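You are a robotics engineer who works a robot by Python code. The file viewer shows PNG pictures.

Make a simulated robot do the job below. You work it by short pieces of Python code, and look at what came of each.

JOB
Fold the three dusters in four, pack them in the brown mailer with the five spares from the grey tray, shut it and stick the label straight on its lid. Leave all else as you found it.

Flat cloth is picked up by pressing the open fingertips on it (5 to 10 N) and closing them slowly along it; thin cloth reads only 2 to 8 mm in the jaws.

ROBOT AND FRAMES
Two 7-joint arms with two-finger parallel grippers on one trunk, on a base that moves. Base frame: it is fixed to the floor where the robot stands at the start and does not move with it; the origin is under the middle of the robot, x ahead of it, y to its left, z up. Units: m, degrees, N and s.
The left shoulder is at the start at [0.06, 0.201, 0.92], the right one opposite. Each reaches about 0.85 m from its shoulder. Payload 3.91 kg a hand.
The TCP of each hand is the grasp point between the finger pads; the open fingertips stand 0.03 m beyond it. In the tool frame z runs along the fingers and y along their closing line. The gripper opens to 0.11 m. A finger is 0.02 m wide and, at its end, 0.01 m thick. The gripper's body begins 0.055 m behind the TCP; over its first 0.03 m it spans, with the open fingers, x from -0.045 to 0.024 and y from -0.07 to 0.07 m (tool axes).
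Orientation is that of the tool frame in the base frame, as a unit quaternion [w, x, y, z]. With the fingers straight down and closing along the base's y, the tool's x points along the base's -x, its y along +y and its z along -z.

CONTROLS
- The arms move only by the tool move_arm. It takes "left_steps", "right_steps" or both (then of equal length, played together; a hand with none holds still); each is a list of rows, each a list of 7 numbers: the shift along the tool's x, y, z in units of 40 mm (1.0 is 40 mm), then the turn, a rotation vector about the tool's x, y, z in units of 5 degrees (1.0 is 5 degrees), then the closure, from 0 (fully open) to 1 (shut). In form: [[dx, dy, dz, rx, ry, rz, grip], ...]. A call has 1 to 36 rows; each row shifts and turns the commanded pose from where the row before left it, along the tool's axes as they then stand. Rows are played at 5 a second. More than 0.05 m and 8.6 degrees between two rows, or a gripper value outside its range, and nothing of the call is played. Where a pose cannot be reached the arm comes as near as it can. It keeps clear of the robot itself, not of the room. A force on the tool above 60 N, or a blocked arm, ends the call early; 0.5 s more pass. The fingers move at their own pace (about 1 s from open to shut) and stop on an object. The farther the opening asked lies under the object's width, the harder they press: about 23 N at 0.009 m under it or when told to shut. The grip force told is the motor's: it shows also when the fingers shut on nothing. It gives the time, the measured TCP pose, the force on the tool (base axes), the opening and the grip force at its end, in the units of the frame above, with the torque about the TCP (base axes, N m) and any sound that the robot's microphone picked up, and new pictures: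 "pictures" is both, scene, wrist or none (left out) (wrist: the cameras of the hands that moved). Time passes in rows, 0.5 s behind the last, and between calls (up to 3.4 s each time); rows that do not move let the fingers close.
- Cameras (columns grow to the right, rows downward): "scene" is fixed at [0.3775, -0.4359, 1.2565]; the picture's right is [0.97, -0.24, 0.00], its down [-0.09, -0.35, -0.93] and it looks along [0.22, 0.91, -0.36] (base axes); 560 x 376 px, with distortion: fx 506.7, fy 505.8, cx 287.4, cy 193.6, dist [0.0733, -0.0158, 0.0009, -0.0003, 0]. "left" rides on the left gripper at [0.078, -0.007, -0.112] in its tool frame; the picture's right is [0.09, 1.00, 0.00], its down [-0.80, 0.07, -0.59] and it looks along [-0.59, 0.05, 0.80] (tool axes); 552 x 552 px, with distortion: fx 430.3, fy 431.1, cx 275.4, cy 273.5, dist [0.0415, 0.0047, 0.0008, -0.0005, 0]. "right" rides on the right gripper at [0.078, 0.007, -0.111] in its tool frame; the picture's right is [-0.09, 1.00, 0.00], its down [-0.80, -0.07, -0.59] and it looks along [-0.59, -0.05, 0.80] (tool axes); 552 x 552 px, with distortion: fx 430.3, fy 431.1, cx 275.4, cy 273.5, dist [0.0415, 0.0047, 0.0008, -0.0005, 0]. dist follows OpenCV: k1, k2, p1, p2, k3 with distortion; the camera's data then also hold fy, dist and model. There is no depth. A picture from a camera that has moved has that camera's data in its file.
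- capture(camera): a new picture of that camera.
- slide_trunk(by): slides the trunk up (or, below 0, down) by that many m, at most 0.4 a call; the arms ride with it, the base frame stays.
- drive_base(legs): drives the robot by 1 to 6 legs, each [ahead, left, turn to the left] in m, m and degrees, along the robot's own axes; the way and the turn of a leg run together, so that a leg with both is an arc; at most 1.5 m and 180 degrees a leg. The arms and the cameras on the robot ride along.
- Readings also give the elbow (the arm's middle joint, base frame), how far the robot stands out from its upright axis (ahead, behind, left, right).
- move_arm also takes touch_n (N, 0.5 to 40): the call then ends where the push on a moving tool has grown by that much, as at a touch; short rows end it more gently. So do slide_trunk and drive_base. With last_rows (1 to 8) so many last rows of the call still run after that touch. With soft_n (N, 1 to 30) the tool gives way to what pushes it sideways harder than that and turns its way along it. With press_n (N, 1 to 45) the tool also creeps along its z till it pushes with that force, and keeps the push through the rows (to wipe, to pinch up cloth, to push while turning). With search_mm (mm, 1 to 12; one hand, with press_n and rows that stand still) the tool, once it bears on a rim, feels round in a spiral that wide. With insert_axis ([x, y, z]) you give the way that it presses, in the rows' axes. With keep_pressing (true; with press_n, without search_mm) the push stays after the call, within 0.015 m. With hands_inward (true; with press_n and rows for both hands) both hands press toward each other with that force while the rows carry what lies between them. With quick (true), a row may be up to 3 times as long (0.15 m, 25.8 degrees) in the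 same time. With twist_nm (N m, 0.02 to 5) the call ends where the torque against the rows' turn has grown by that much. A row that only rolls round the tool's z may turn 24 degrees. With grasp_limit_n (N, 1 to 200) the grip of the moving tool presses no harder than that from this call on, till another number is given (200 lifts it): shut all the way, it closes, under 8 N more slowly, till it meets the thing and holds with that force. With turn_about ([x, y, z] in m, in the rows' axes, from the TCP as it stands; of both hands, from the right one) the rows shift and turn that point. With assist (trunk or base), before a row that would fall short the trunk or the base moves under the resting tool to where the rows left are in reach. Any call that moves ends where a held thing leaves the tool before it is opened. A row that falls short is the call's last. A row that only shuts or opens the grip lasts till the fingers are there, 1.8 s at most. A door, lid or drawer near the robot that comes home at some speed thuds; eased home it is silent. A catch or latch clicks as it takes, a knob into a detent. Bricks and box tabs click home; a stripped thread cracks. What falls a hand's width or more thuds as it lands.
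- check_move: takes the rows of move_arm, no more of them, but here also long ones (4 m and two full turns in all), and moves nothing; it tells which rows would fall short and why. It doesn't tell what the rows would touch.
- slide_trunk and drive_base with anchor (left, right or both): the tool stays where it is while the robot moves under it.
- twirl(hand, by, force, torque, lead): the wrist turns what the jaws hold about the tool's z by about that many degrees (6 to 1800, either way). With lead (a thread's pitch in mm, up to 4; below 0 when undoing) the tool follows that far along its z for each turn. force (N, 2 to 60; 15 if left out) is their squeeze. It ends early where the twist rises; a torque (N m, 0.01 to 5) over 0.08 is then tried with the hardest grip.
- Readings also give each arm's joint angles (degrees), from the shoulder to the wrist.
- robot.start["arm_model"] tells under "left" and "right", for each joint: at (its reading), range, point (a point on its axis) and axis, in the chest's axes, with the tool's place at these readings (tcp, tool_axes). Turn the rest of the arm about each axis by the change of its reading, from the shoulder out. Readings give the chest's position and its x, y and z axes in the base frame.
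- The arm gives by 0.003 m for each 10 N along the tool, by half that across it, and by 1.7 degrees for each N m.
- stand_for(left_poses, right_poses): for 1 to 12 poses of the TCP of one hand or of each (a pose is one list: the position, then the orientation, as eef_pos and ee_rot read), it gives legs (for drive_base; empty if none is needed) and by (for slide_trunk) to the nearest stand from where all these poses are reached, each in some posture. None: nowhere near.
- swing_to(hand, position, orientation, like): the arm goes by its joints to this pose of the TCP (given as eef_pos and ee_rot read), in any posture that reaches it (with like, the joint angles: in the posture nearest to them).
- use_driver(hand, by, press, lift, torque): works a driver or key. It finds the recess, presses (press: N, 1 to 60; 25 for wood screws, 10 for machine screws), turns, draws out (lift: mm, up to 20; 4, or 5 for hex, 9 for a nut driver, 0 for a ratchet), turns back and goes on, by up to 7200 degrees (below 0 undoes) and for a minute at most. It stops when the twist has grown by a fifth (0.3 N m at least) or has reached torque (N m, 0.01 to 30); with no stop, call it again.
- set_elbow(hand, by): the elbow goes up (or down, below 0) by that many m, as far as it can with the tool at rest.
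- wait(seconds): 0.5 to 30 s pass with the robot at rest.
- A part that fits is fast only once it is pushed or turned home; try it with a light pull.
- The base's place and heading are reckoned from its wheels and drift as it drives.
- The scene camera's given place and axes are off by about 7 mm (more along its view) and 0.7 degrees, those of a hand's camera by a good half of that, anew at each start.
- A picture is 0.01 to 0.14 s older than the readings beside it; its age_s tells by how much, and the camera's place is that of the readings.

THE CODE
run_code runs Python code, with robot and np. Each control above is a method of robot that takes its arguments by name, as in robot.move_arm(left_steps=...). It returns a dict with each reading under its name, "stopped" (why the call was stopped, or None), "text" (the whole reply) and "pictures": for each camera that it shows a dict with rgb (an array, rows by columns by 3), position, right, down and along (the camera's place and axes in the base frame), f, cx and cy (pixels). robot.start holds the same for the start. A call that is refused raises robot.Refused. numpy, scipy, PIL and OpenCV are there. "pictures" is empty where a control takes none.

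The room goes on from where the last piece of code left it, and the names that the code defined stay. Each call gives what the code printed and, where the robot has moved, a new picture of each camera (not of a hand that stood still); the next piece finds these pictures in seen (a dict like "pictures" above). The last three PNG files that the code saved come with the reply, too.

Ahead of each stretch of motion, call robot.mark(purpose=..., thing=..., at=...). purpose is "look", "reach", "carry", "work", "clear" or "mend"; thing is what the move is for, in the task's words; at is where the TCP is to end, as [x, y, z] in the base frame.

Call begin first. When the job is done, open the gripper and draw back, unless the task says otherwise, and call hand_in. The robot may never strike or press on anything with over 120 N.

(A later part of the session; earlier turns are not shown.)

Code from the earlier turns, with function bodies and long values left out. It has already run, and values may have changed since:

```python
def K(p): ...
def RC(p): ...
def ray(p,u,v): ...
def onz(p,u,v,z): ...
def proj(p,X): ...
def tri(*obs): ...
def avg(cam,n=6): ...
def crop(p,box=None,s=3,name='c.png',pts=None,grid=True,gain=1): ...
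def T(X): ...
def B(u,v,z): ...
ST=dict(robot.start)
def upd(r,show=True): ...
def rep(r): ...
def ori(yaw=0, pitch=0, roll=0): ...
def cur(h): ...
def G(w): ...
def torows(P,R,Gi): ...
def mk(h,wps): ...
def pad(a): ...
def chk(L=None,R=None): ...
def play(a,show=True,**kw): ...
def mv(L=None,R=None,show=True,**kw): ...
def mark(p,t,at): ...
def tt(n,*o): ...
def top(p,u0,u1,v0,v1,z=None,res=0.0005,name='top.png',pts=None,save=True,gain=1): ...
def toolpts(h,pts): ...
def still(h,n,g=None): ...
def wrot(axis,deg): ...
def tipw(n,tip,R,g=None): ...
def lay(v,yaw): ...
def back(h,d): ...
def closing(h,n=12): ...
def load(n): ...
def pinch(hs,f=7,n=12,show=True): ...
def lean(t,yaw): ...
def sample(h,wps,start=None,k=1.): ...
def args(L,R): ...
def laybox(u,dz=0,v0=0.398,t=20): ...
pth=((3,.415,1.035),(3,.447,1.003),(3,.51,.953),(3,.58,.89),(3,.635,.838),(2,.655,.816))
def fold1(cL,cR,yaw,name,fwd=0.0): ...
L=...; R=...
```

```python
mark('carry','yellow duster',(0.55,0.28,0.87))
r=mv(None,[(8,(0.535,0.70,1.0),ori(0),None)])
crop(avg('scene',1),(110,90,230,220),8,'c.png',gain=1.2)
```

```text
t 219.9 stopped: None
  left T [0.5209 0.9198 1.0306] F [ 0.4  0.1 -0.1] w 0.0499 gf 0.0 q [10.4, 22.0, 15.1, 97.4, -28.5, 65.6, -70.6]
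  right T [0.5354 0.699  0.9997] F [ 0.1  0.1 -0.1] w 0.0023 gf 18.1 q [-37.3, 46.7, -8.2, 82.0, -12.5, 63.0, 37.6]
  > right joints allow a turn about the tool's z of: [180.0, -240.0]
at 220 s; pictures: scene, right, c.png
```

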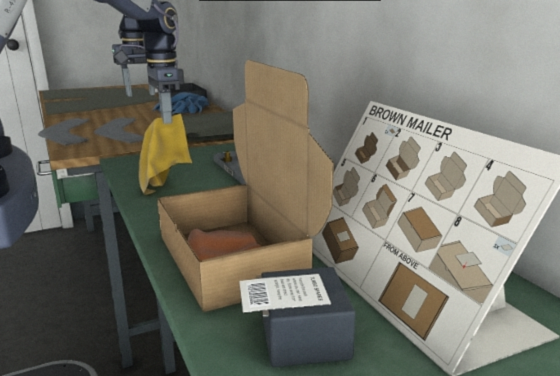

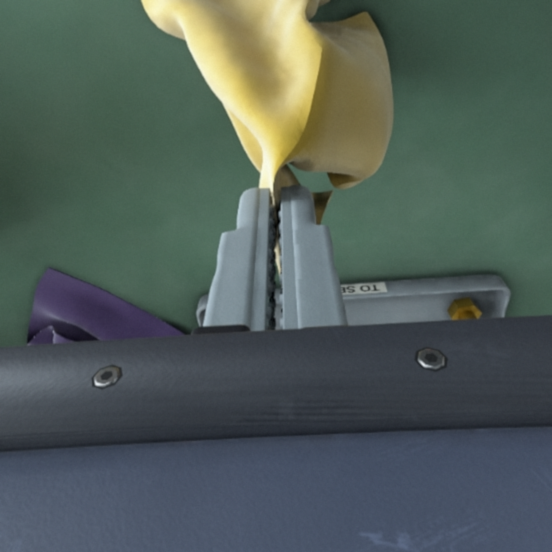

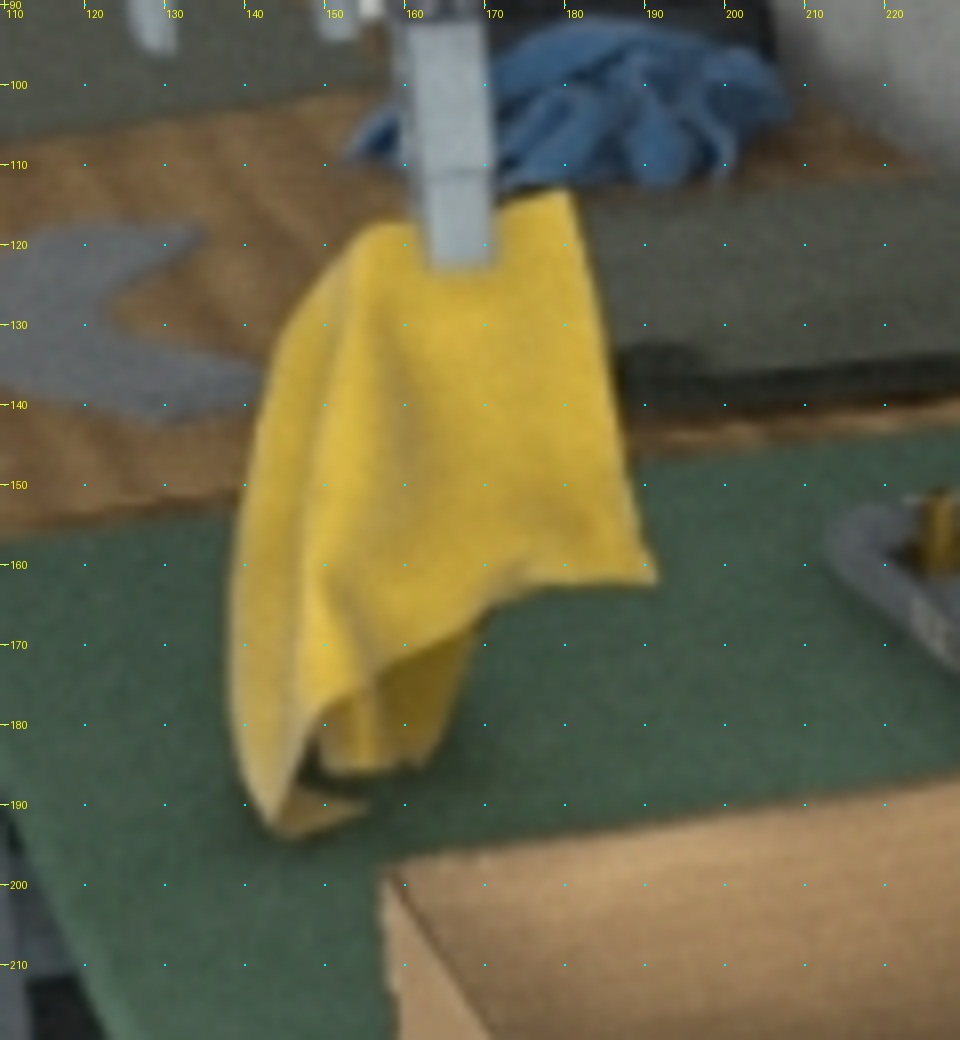

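```python
mark('mend','yellow duster',(0.46,0.74,1.10))
r=mv([(7,(0.48,0.95,1.06),ori(-75),G(0.07))],[(7,(0.46,0.73,1.10),ori(0),None)])
crop(avg('scene',1),(80,50,210,210),7,'c.png',gain=1.2)
```

```text
t 222.8 stopped: None
  left T [0.4796 0.9504 1.0593] F [ 0.6 -0.   0. ] w 0.0698 gf 0.0 q [12.9, 12.2, 13.0, 102.5, -24.6, 67.1, -64.8]
  right T [0.4604 0.7291 1.1   ] F [ 0.1 -0.1 -0.2] w 0.0023 gf 18.2 q [-47.7, 35.3, -6.4, 84.2, -11.4, 74.6, 45.8]
  > left joints allow a turn about the tool's z of: [110.0, -240.0]
  > right joints allow a turn about the tool's z of: [180.0, -240.0]
at 223 s; pictures: scene, right, left, c.png
```

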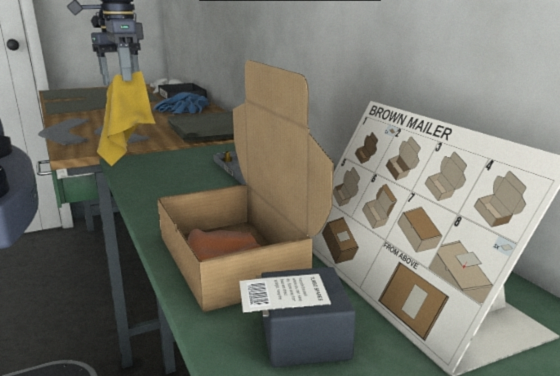

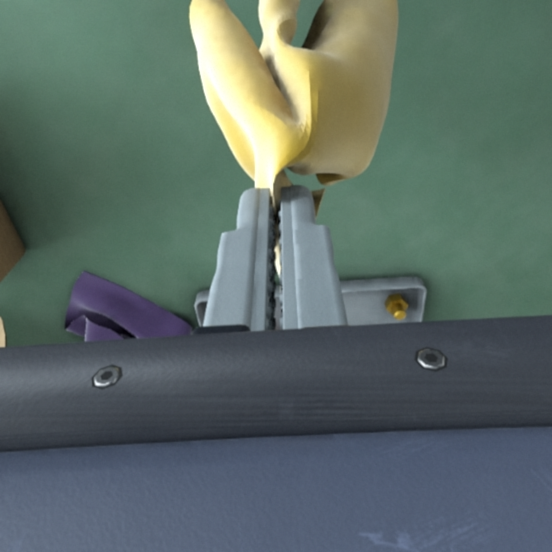

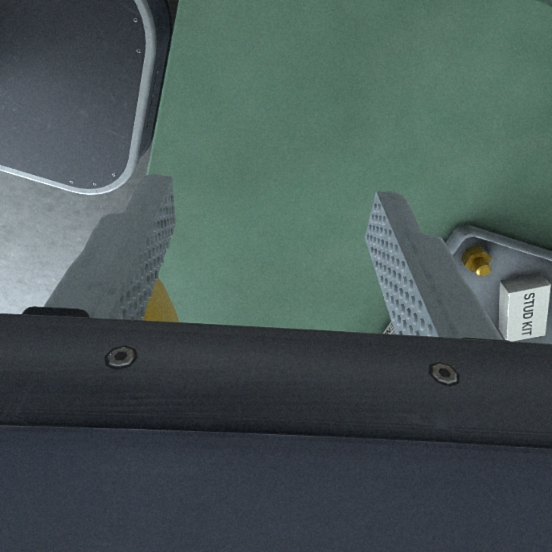

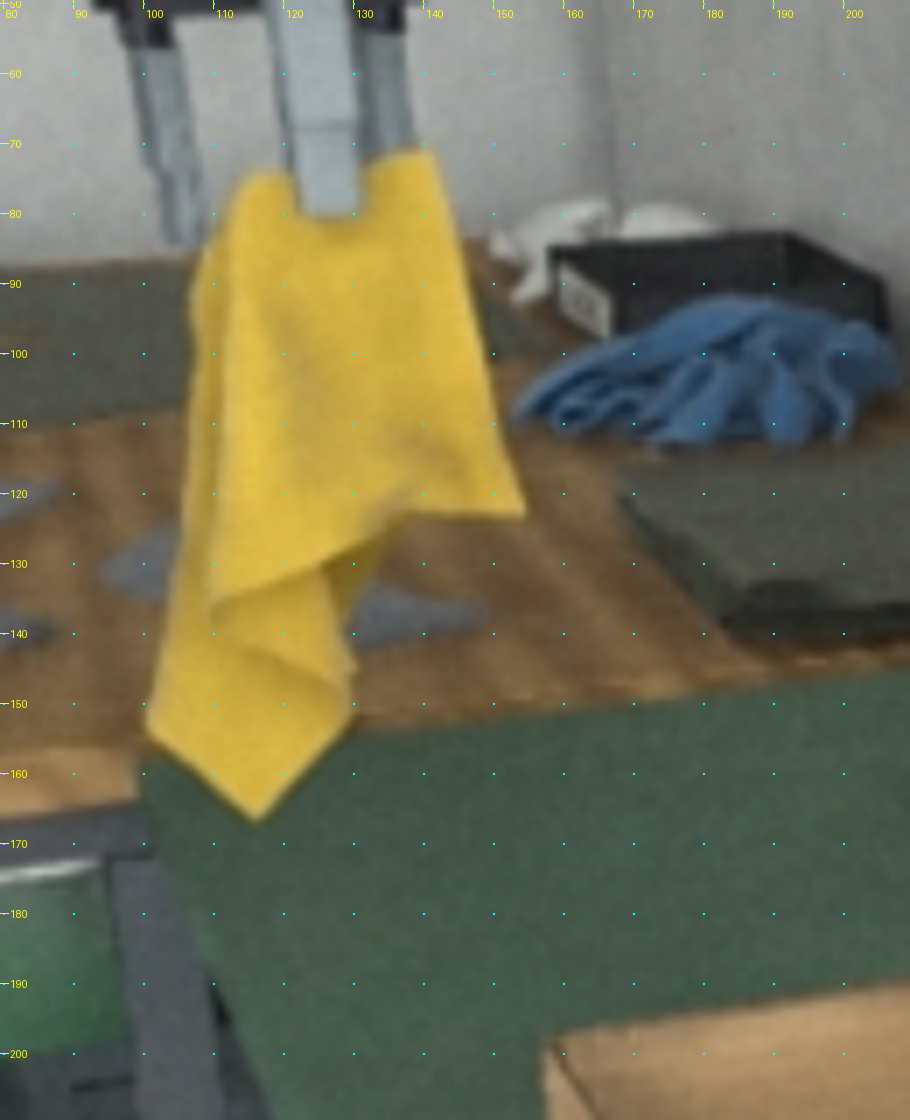

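```python
Ry=ori(0);v=0.73
R=[tipw(4,(0.425,v,1.03),Ry),tipw(3,(0.475,v,0.985),Ry),tipw(3,(0.54,v,0.925),Ry),tipw(3,(0.60,v,0.865),Ry),tipw(3,(0.645,v,0.822),Ry),(3,None,None,G(0.035)),(3,(0.635,v,0.92),None,None),(9,(0.46,0.63,0.98),ori(45),G(0.07))]
L=[(22,None,None,None),(9,(0.46,0.84,0.98),ori(-55),G(0.07))]
chk(L,R)
mark('mend','yellow duster',(0.645,v,0.852))
r=mv(L,R)
R7=avg('right',2);L7=avg('left',2)
top(R7,0.38,0.74,0.55,0.92,name='a.png',res=.0004);top(L7,0.38,0.74,0.55,0.92,name='b.png',res=.0004)
```

```text
left_steps 31 max step 0.0212 2.25
right_steps 31 max step 0.0304 5.0
every row is in reach
t 233.4 stopped: None
  left T [0.4595 0.8395 0.9799] F [0.3 0.  0.1] w 0.0698 gf 0.1 q [-1.5, 22.5, 11.9, 114.1, -31.1, 53.1, -20.9]
  right T [0.4605 0.63   0.9799] F [-0.2  0.   0.1] w 0.0704 gf 0.2 q [-28.3, 33.1, 0.9, 106.7, -23.1, 51.9, -0.4]
  > left joints allow a turn about the tool's z of: [180.0, -280.0]
  > right joints allow a turn about the tool's z of: [240.0, -200.0]
at 233 s; pictures: scene, right, left, a.png, b.png
```

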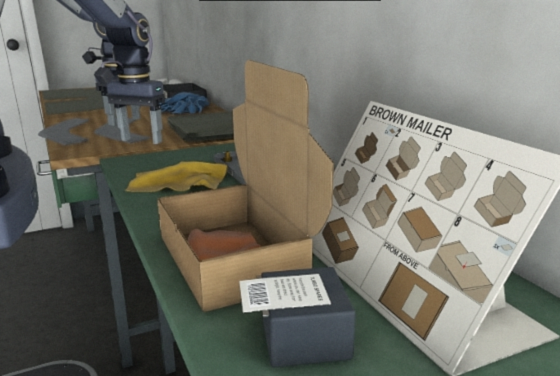

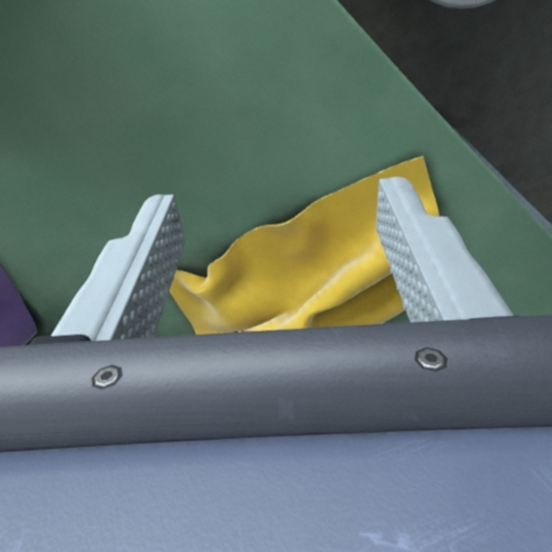

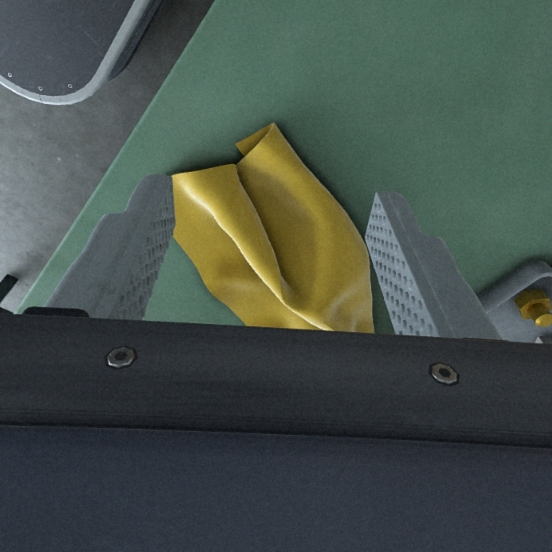

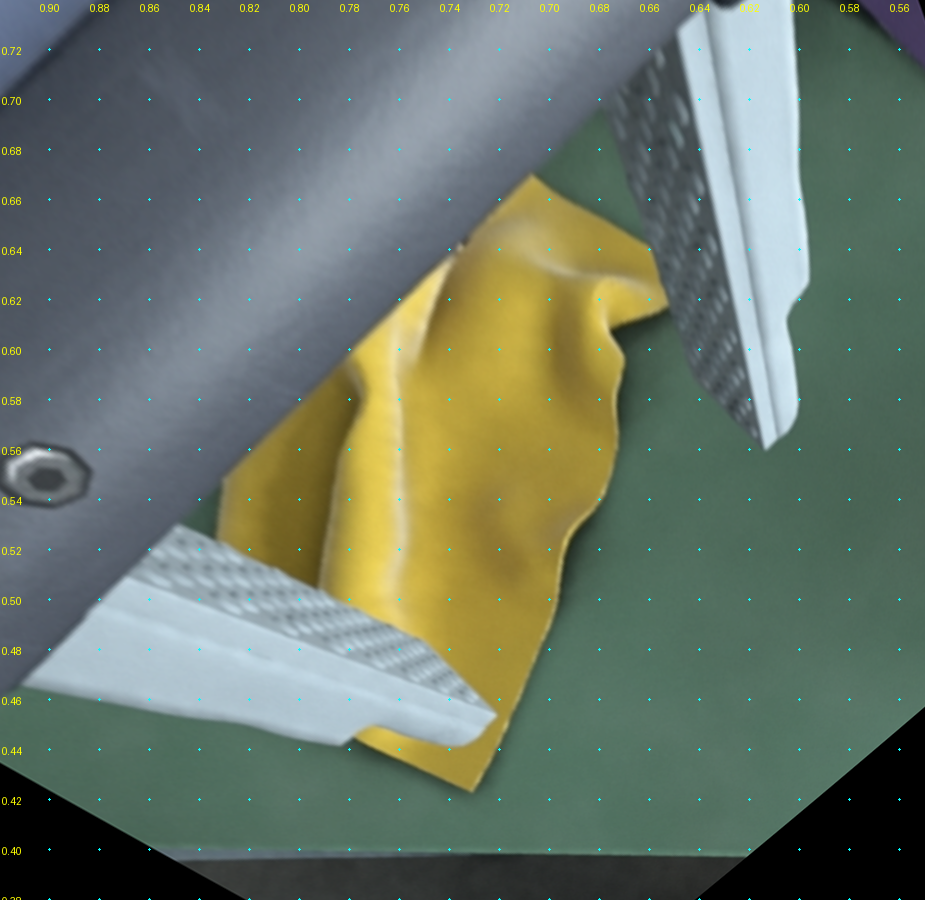

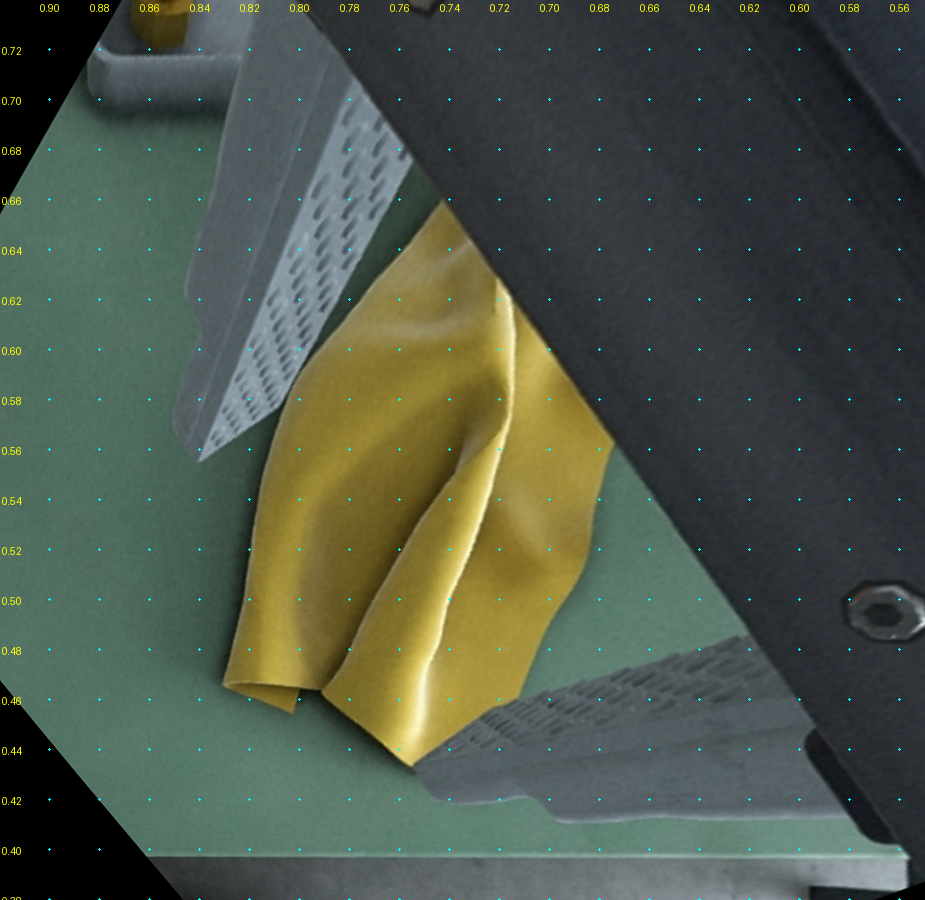

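```python
L=[(11,(0.456,0.734,0.885),ori(-24),G(0.036))]
R=[(6,(0.57,0.63,0.96),ori(90),None),(5,(0.625,0.665,0.885),ori(125),G(0.04))]
chk(L,R)
mark('mend','yellow duster',(0.625,0.665,0.832))
r=mv(L,R)
pr=avg('right',2);pl=avg('left',2)
top(pr,0.53,0.72,0.59,0.78,z=0.804,name='a.png',res=.00025,gain=1.2);top(pl,0.40,0.58,0.65,0.85,z=0.804,name='b.png',res=.00025,gain=1.1)
```

```text
left_steps 11 max step 0.0172 2.8499999999999996
right_steps 11 max step 0.0248 7.5
every row is in reach
t 236.7 stopped: None
  left T [0.4571 0.7335 0.8853] F [ 0.4 -0.2  0.2] w 0.0357 gf 0.0 q [-20.7, 42.9, 1.4, 112.7, -34.0, 36.9, 27.8]
  right T [0.6245 0.6655 0.8852] F [-0.1  0.2  0. ] w 0.0405 gf 0.0 q [-12.4, 64.8, 15.7, 67.6, -38.0, 62.1, -83.2]
  > left joints allow a turn about the tool's z of: [230.0, -230.0]
  > right joints allow a turn about the tool's z of: [300.0, -100.0]
at 237 s; pictures: scene, right, left, a.png, b.png
```

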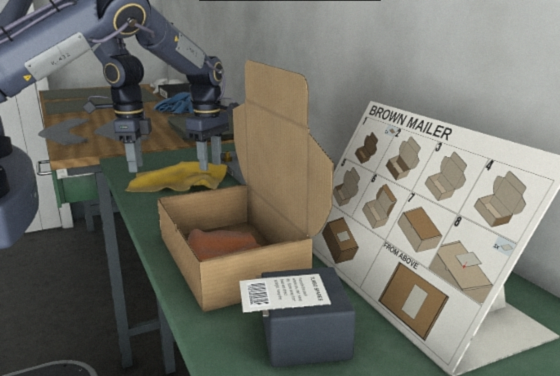

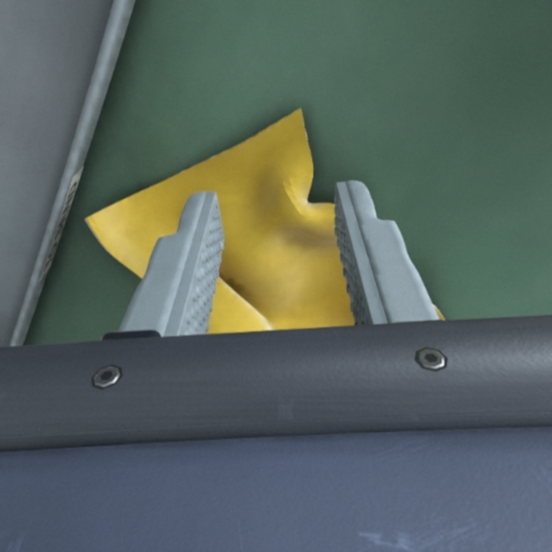

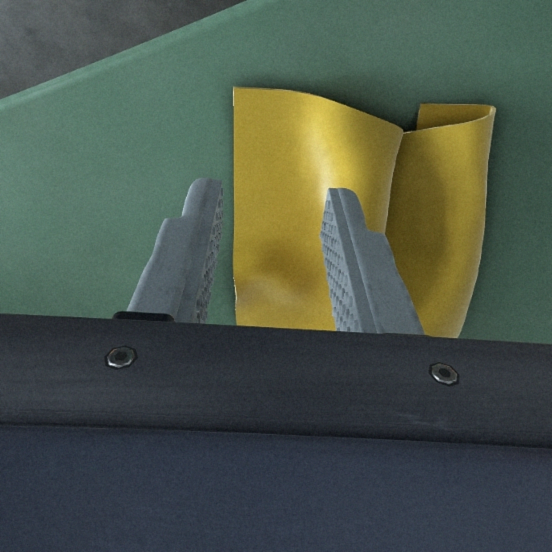

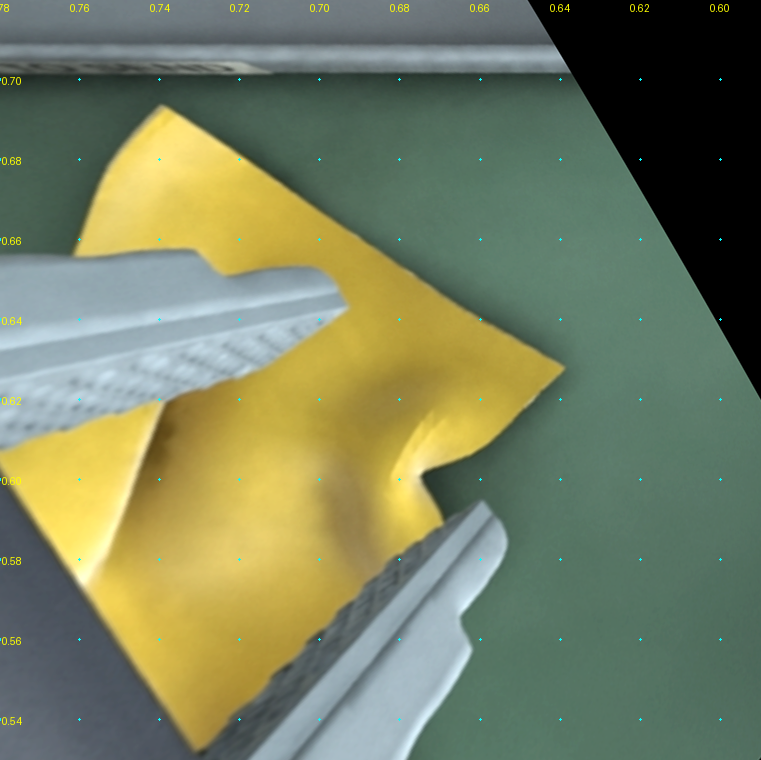

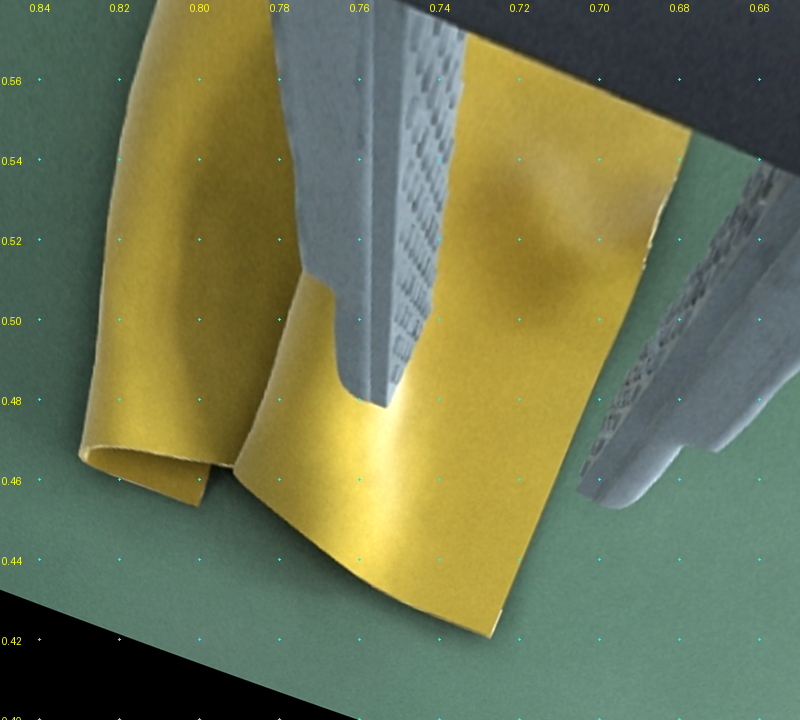

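```python
r=mv([(5,(0.452,0.732,0.838),ori(-23),G(0.036))],[(5,(0.619,0.667,0.838),ori(140),G(0.036))],show=False)
r=pinch(['left','right'],f=6,n=5)
if all(0.001<ST[h+'_gripper_width']<0.007 for h in('left','right')):
    def pair(n,c,ang,d,z,yl=None,yr=None):
        e=np.array([np.cos(np.radians(ang)),np.sin(np.radians(ang))])*d/2
        return (n,(c[0]+e[0],c[1]+e[1],z),ori(ang-180 if yl is None else yl),None),(n,(c[0]-e[0],c[1]-e[1],z),ori(ang if yr is None else yr),None)
    W=[pair(4,(0.535,0.705),155,0.185,0.90,yr=140),pair(5,(0.52,0.72),128,0.19,1.01,yr=122),pair(7,(0.44,0.74),90,0.195,1.09)]
    L=[w[0] for w in W];R=[w[1] for w in W];chk(L,R)
    mark('mend','yellow duster',R[-1][1])
    r=mv(L,R)
    crop(avg('scene',1),(80,50,200,210),7,'c.png',gain=1.2)
```

```text
t 239.4 stopped: None
  left T [0.4514 0.7319 0.8325] F [-0.2  0.2  7.9] w 0.0356 gf 0.2 q [-22.2, 51.1, -3.3, 113.0, -37.1, 27.9, 32.7]
  right T [0.6182 0.6676 0.8317] F [-0.8 -0.2  7.1] w 0.0374 gf 0.1 q [-10.5, 70.1, 16.2, 68.8, -42.8, 56.7, -95.0]
  > left joints allow a turn about the tool's z of: [230.0, -230.0]
  > right joints allow a turn about the tool's z of: [310.0, -80.0]
t 246.6 stopped: None
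  left T [0.452  0.7318 0.8324] F [-0.4 -0.   6.9] w 0.0022 gf 16.3 q [-22.1, 51.1, -3.1, 112.7, -36.9, 28.2, 32.3]
  right T [0.6188 0.6677 0.8318] F [-0.   0.3  6.1] w 0.0027 gf 7.2 q [-10.4, 70.1, 16.4, 68.7, -42.7, 56.7, -95.3]
  > left joints allow a turn about the tool's z of: [230.0, -230.0]
  > right joints allow a turn about the tool's z of: [310.0, -80.0]
left_steps 16 max step 0.027200000000000002 5.45
right_steps 16 max step 0.0276 4.55
every row is in reach
t 250.3 stopped: None
  left T [0.4404 0.8391 1.0877] F [ 0.6 -1.2 -0.1] w 0.0022 gf 16.6 q [-1.0, 10.2, 19.0, 107.6, -22.9, 71.4, -60.6]
  right T [0.4407 0.6438 1.0892] F [-0.1  1.1 -0.2] w 0.0027 gf 7.2 q [-24.1, 24.4, 16.4, 98.8, -23.1, 72.7, -40.7]
  > left joints allow a turn about the tool's z of: [110.0, -230.0]
  > right joints allow a turn about the tool's z of: [290.0, -170.0]
at 251 s; pictures: scene, right, left, c.png
```

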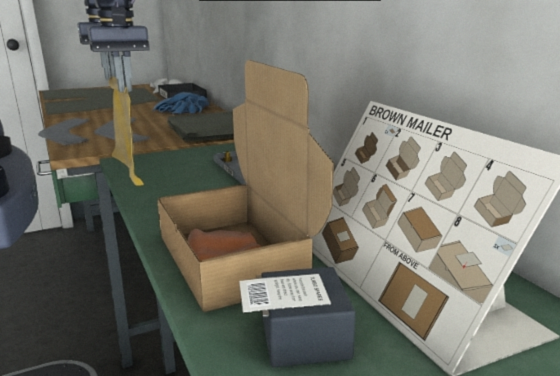

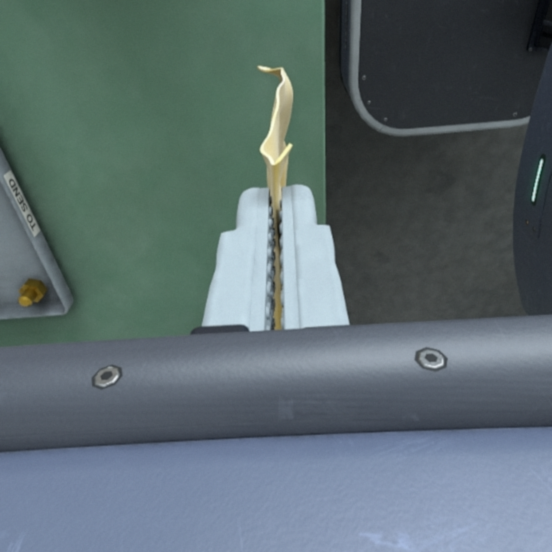

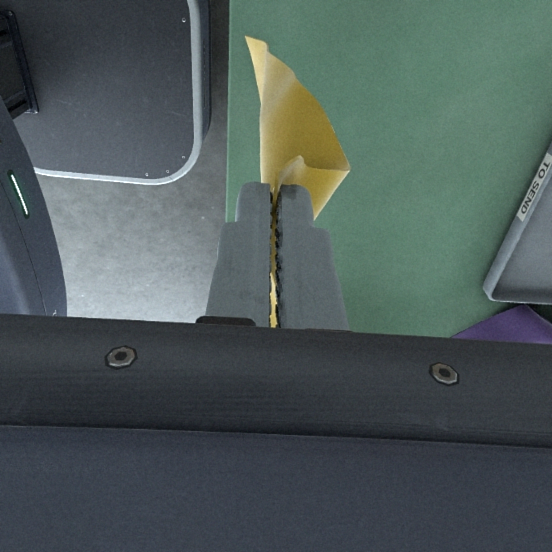

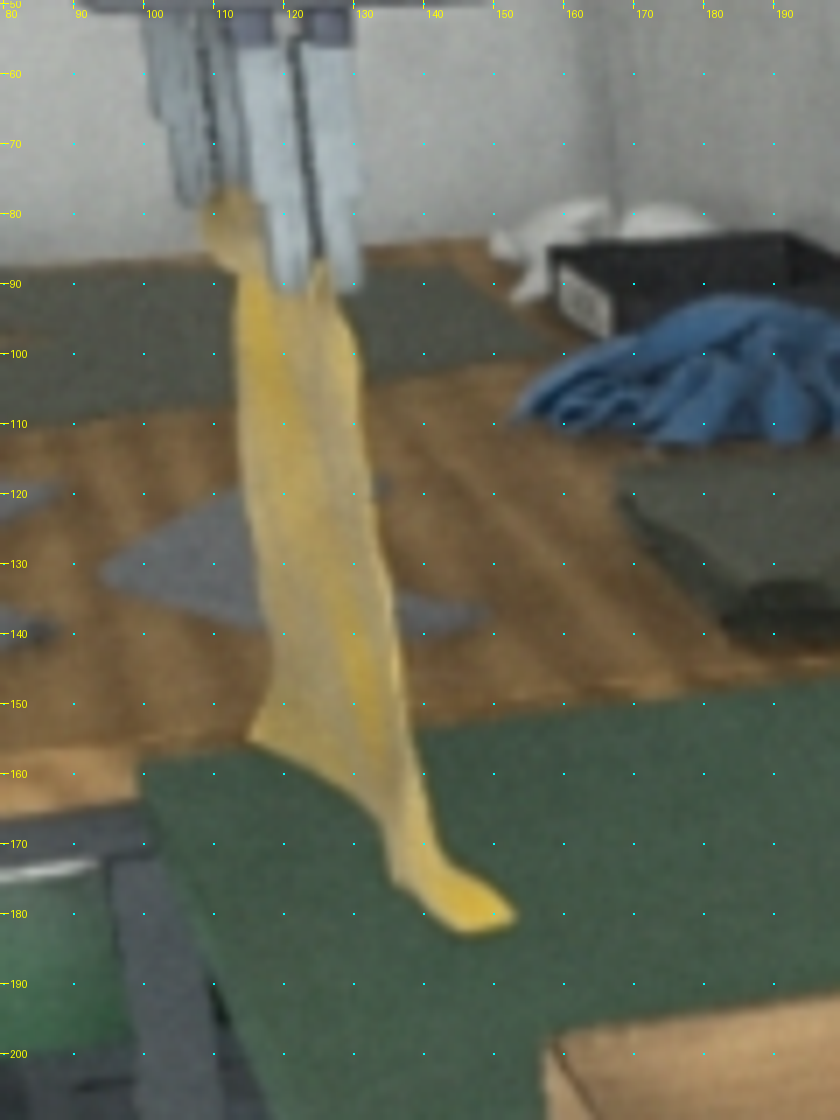

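```python
pth=((4,.372,1.04),(3,.372,.99),(3,.43,.955),(3,.50,.925),(3,.565,.88),(3,.62,.836),(2,.64,.816))
L=[tipw(n,(u,0.837,z),ori(-90)) for n,u,z in pth]
R=[tipw(n,(u,0.644,z),ori(90)) for n,u,z in pth]
L+=[(3,None,None,G(0.028)),(3,(0.637,0.837,0.885),None,G(0.03)),(6,(0.56,0.825,0.93),None,G(0.05))]
R+=[(3,None,None,G(0.028)),(3,(0.637,0.644,0.885),None,G(0.03)),(6,(0.56,0.655,0.93),None,G(0.05))]
chk(L,R)
mark('mend','yellow duster',(0.64,0.644,0.846))
r=mv(L,R)
top(avg('right',1),0.38,0.74,0.56,0.92,name='b.png',res=.0004);top(avg('left',1),0.38,0.74,0.56,0.92,name='c.png',res=.0004)
```

```text
left_steps 33 max step 0.0268 0.15
right_steps 33 max step 0.0268 0.05
every row is in reach
t 265.8 stopped: None
  left T [0.5595 0.826  0.9311] F [ 0.4 -0.1 -0.1] w 0.0499 gf 0.0 q [1.2, 40.9, 13.3, 94.6, -36.3, 54.4, -56.2]
  right T [0.5593 0.6546 0.9292] F [0.1 0.2 0. ] w 0.0496 gf 0.1 q [-17.7, 51.5, 9.9, 85.0, -31.7, 57.3, -45.4]
  > left joints allow a turn about the tool's z of: [130.0, -300.0]
  > right joints allow a turn about the tool's z of: [280.0, -140.0]
at 266 s; pictures: scene, right, left, b.png, c.png
```

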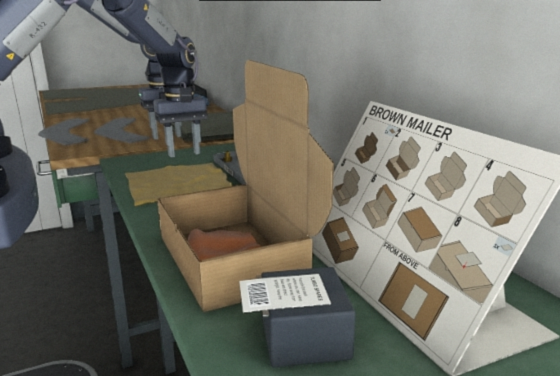

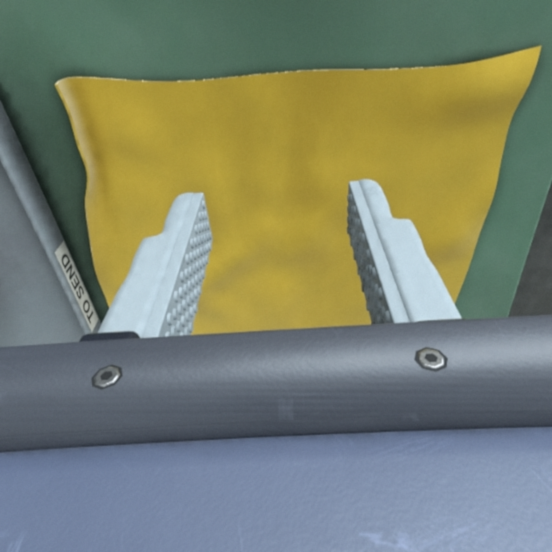

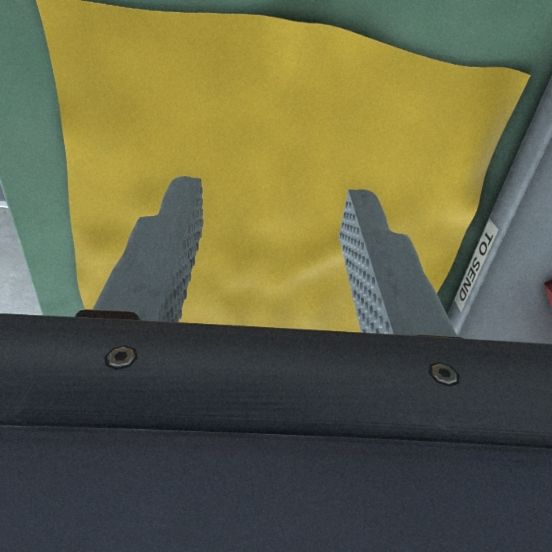

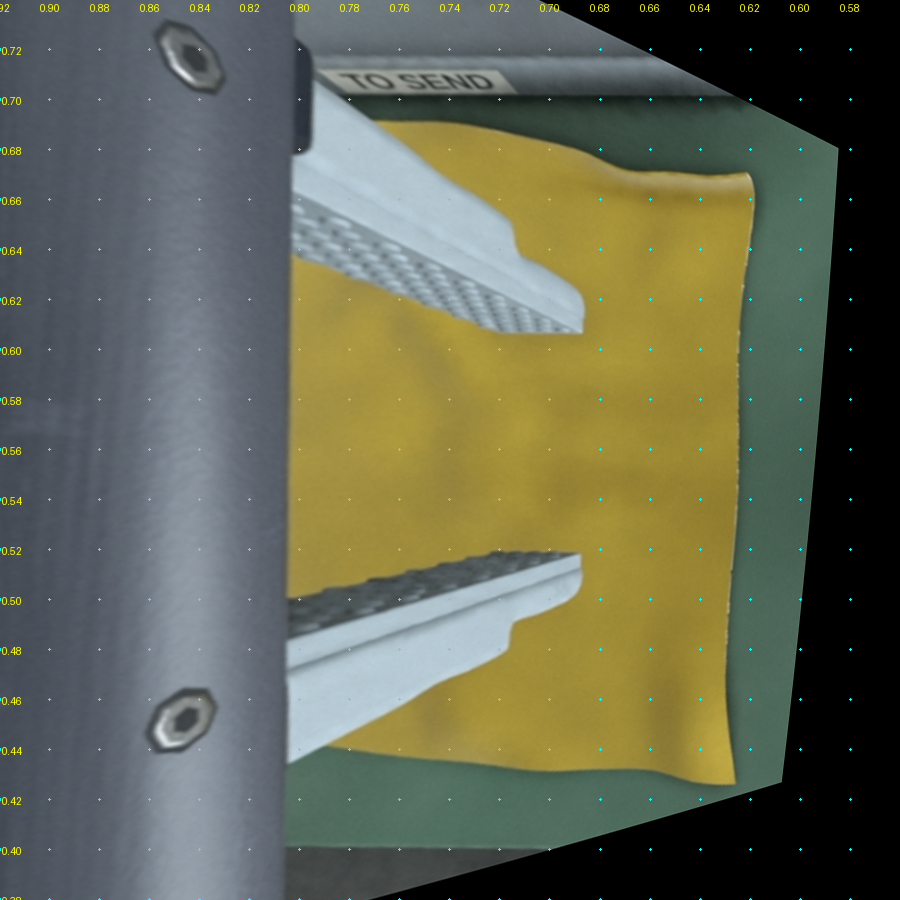

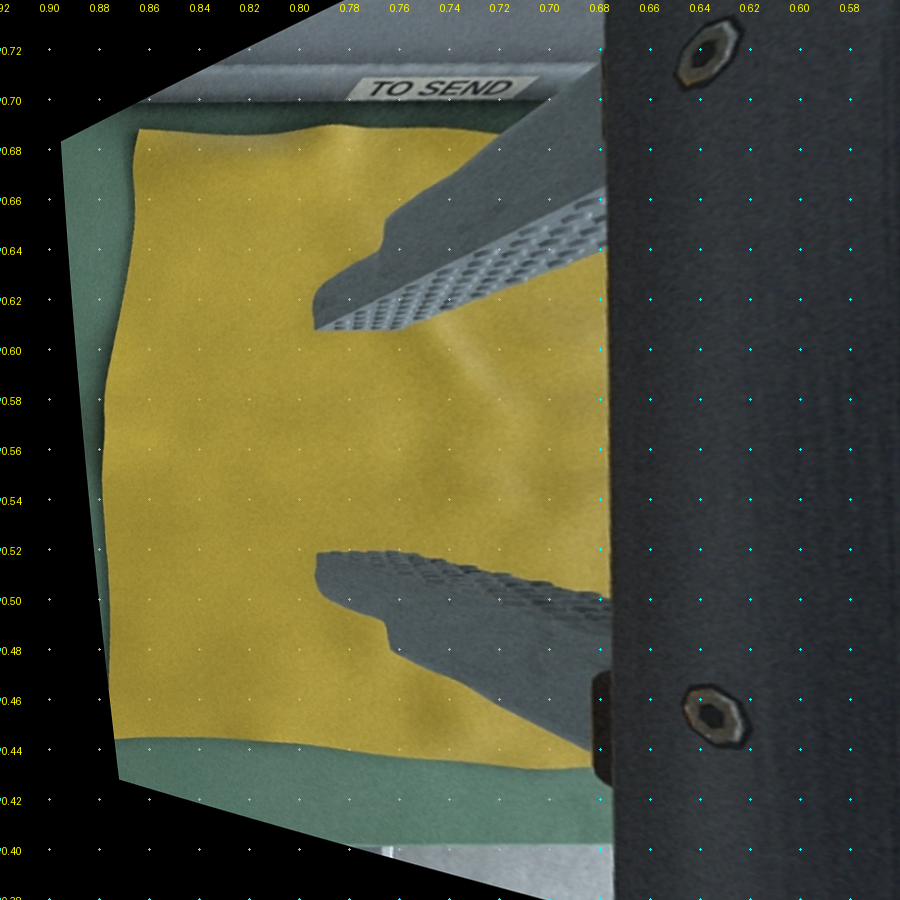

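```python
def fold1far(cL,cR,yaw,name,back0=0.09):
    mark('reach',name,(*cR,0.832))
    mv([(6,(*cL,0.838),ori(-90+yaw),G(0.05))],[(6,(*cR,0.838),ori(90+yaw),G(0.05))],show=False)
    mark('work',name,(cR[0]-back0+0.134,cR[1],0.843))
    pinch(['left','right'],f=7,n=6)
    ok=all(0.001<ST[h+'_gripper_width']<0.007 for h in('left','right'));print(ok)
    if not ok: return False
    n_=np.array([np.cos(np.radians(yaw)),np.sin(np.radians(yaw))])
    def lay1(c,yw):
        W=[]
        for n,d,z,t in ((2,back0,.812,0),(5,back0*.6,.90,0),(5,0,.928,0),(2,.002,.921,3),(2,.024,.906,8),(3,.06,.882,15),(3,.093,.848,23),(3,.121,.815,30)):
            W.append(tipw(n,(*(np.array(c)+(d-back0)*n_),z),wrot((-n_[1],n_[0],0),t)@ori(yw)))
        return W
    L,R=lay1(cL,-90+yaw),lay1(cR,90+yaw);chk(L,R)
    mv(L,R);return True
if fold1far((0.568,0.836),(0.556,0.666),-4,'yellow duster',back0=0.10):
    L=[(2,None,None,G(0.018)),(3,back('left',0.035),None,G(0.02)),(6,(0.57,0.89,0.96),ori(-92),None),(8,(0.52,0.93,1.03),ori(-90),G(0.07))]
    R=[(2,None,None,G(0.018)),(3,back('right',0.035),None,G(0.02)),(6,(0.56,0.69,0.95),ori(55),None),(8,(0.50,0.753,0.93),ori(-4),G(0.085))]
    mark('clear','yellow duster',(0.50,0.753,0.93))
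    r=mv(L,R)
    top(avg('right',2),0.40,0.68,0.58,0.92,name='a.png',res=.0004)
```

```text
t 268.4 stopped: None
  left T [0.5679 0.8364 0.8314] F [0.3 0.6 9.3] w 0.0499 gf 0.0 q [4.3, 53.0, 9.3, 93.1, -42.4, 43.0, -58.4]
  right T [0.5559 0.6659 0.8317] F [ 0.3 -1.4  9.4] w 0.0496 gf 0.1 q [-17.8, 62.7, 5.5, 85.3, -34.6, 44.7, -38.5]
  > left joints allow a turn about the tool's z of: [130.0, -300.0]
  > right joints allow a turn about the tool's z of: [270.0, -150.0]
t 276.2 stopped: None
  left T [0.5685 0.8359 0.8315] F [ 1.4 -0.3  6.4] w 0.0025 gf 8.7 q [4.1, 52.9, 9.1, 93.2, -42.5, 42.9, -58.1]
  right T [0.5563 0.6667 0.8316] F [-0.1  0.5  6.4] w 0.0025 gf 10.7 q [-17.8, 62.7, 5.6, 85.2, -34.5, 44.8, -38.6]
  > left joints allow a turn about the tool's z of: [130.0, -300.0]
  > right joints allow a turn about the tool's z of: [270.0, -150.0]
True
left_steps 25 max step 0.024 2.6500000000000004
right_steps 25 max step 0.024 2.6500000000000004
every row is in reach
t 281.8 stopped: None
  left T [0.6036 0.8337 0.8374] F [0.4 0.1 0.2] w 0.0024 gf 8.1 q [3.1, 73.2, 11.7, 51.2, -28.1, 90.3, -76.0]
  right T [0.5915 0.6635 0.8374] F [-0.4 -0.2  0. ] w 0.0024 gf 11.2 q [-11.1, 82.0, 12.3, 42.6, -19.1, 90.9, -59.0]
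  > left joints allow a turn about the tool's z of: [100.0, -270.0]
  > right joints allow a turn about the tool's z of: [250.0, -120.0]
t 286.5 stopped: None
  left T [0.5213 0.9295 1.0305] F [0.7 0.  0.1] w 0.0698 gf 0.0 q [11.0, 21.8, 14.2, 97.1, -28.2, 65.5, -74.6]
  right T [0.5007 0.7527 0.9303] F [-0.4 -0.2  0.1] w 0.0853 gf 0.0 q [-44.0, 55.1, -10.7, 85.7, -8.9, 52.3, 46.8]
  > left joints allow a turn about the tool's z of: [110.0, -300.0]
  > right joints allow a turn about the tool's z of: [170.0, -250.0]
at 286 s; pictures: scene, right, left, a.png
```

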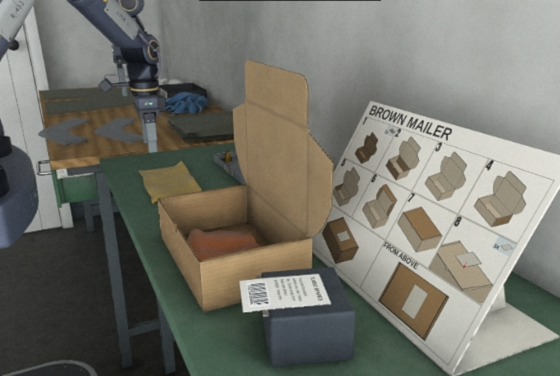

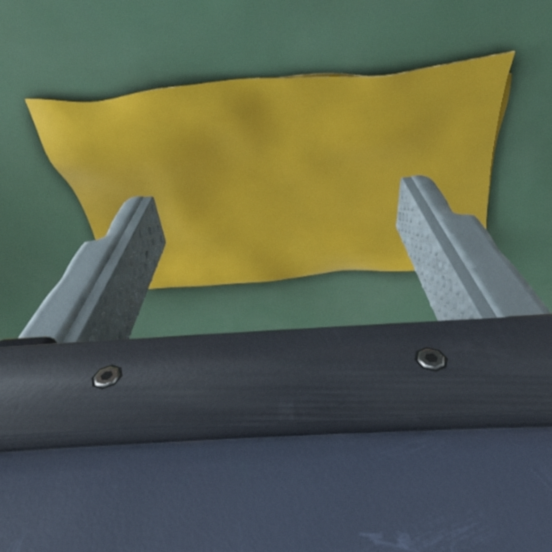

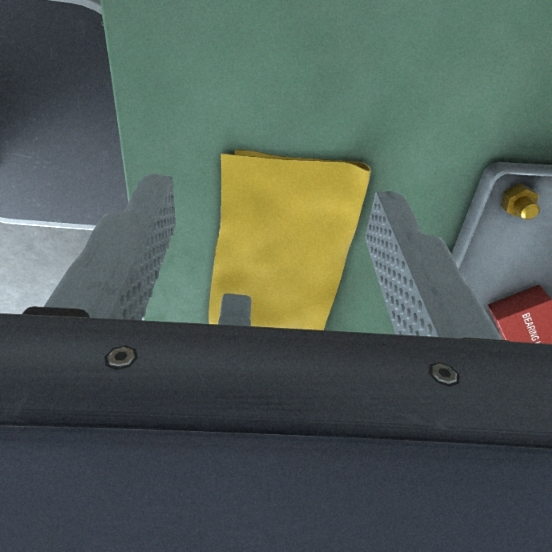

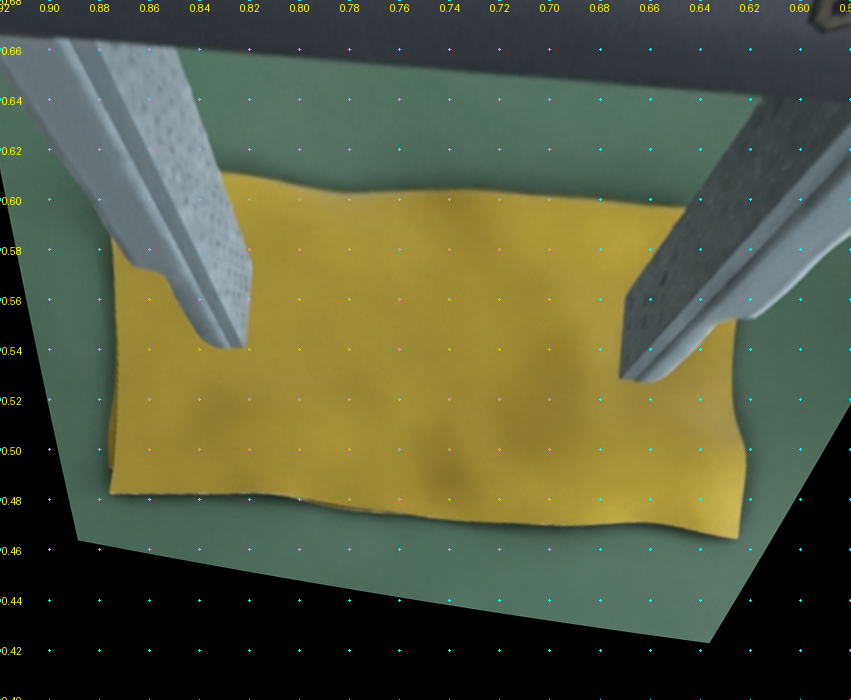

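```python
mark('reach','yellow duster',(0.517,0.750,0.832))
r=mv(None,[(6,(0.517,0.750,0.839),ori(-3.5),G(0.085))],show=False)
mark('work','yellow duster',(0.517,0.750,0.832))
r=pinch(['right'],f=7,n=12)
crop(avg('right',2),(100,0,450,345),3.5,'a.png',gain=1.2);crop(avg('scene',3),(110,130,230,220),9,'c.png',gain=1.3)
```

```text
t 289.3 stopped: None
  left T [0.5204 0.9301 1.0309] F [ 0.5 -0.   0.1] w 0.0698 gf 0.1 q [11.1, 21.7, 14.2, 97.2, -28.2, 65.5, -74.7]
  right T [0.5176 0.7509 0.8322] F [-2.3 -1.   8. ] w 0.0853 gf 0.7 q [-39.7, 67.4, -11.0, 83.1, -9.6, 41.4, 45.2]
  > right joints allow a turn about the tool's z of: [170.0, -250.0]
t 294.0 stopped: None
  left T [0.5207 0.9301 1.0308] F [0.5 0.1 0. ] w 0.0698 gf 0.1 q [11.1, 21.7, 14.2, 97.1, -28.2, 65.5, -74.7]
  right T [0.5176 0.7513 0.8326] F [-0.5 -0.2  5.6] w 0.0041 gf 22.9 q [-39.7, 67.2, -11.0, 83.3, -9.7, 41.2, 45.0]
  > right joints allow a turn about the tool's z of: [170.0, -250.0]
at 294 s; pictures: scene, right, a.png, c.png
```

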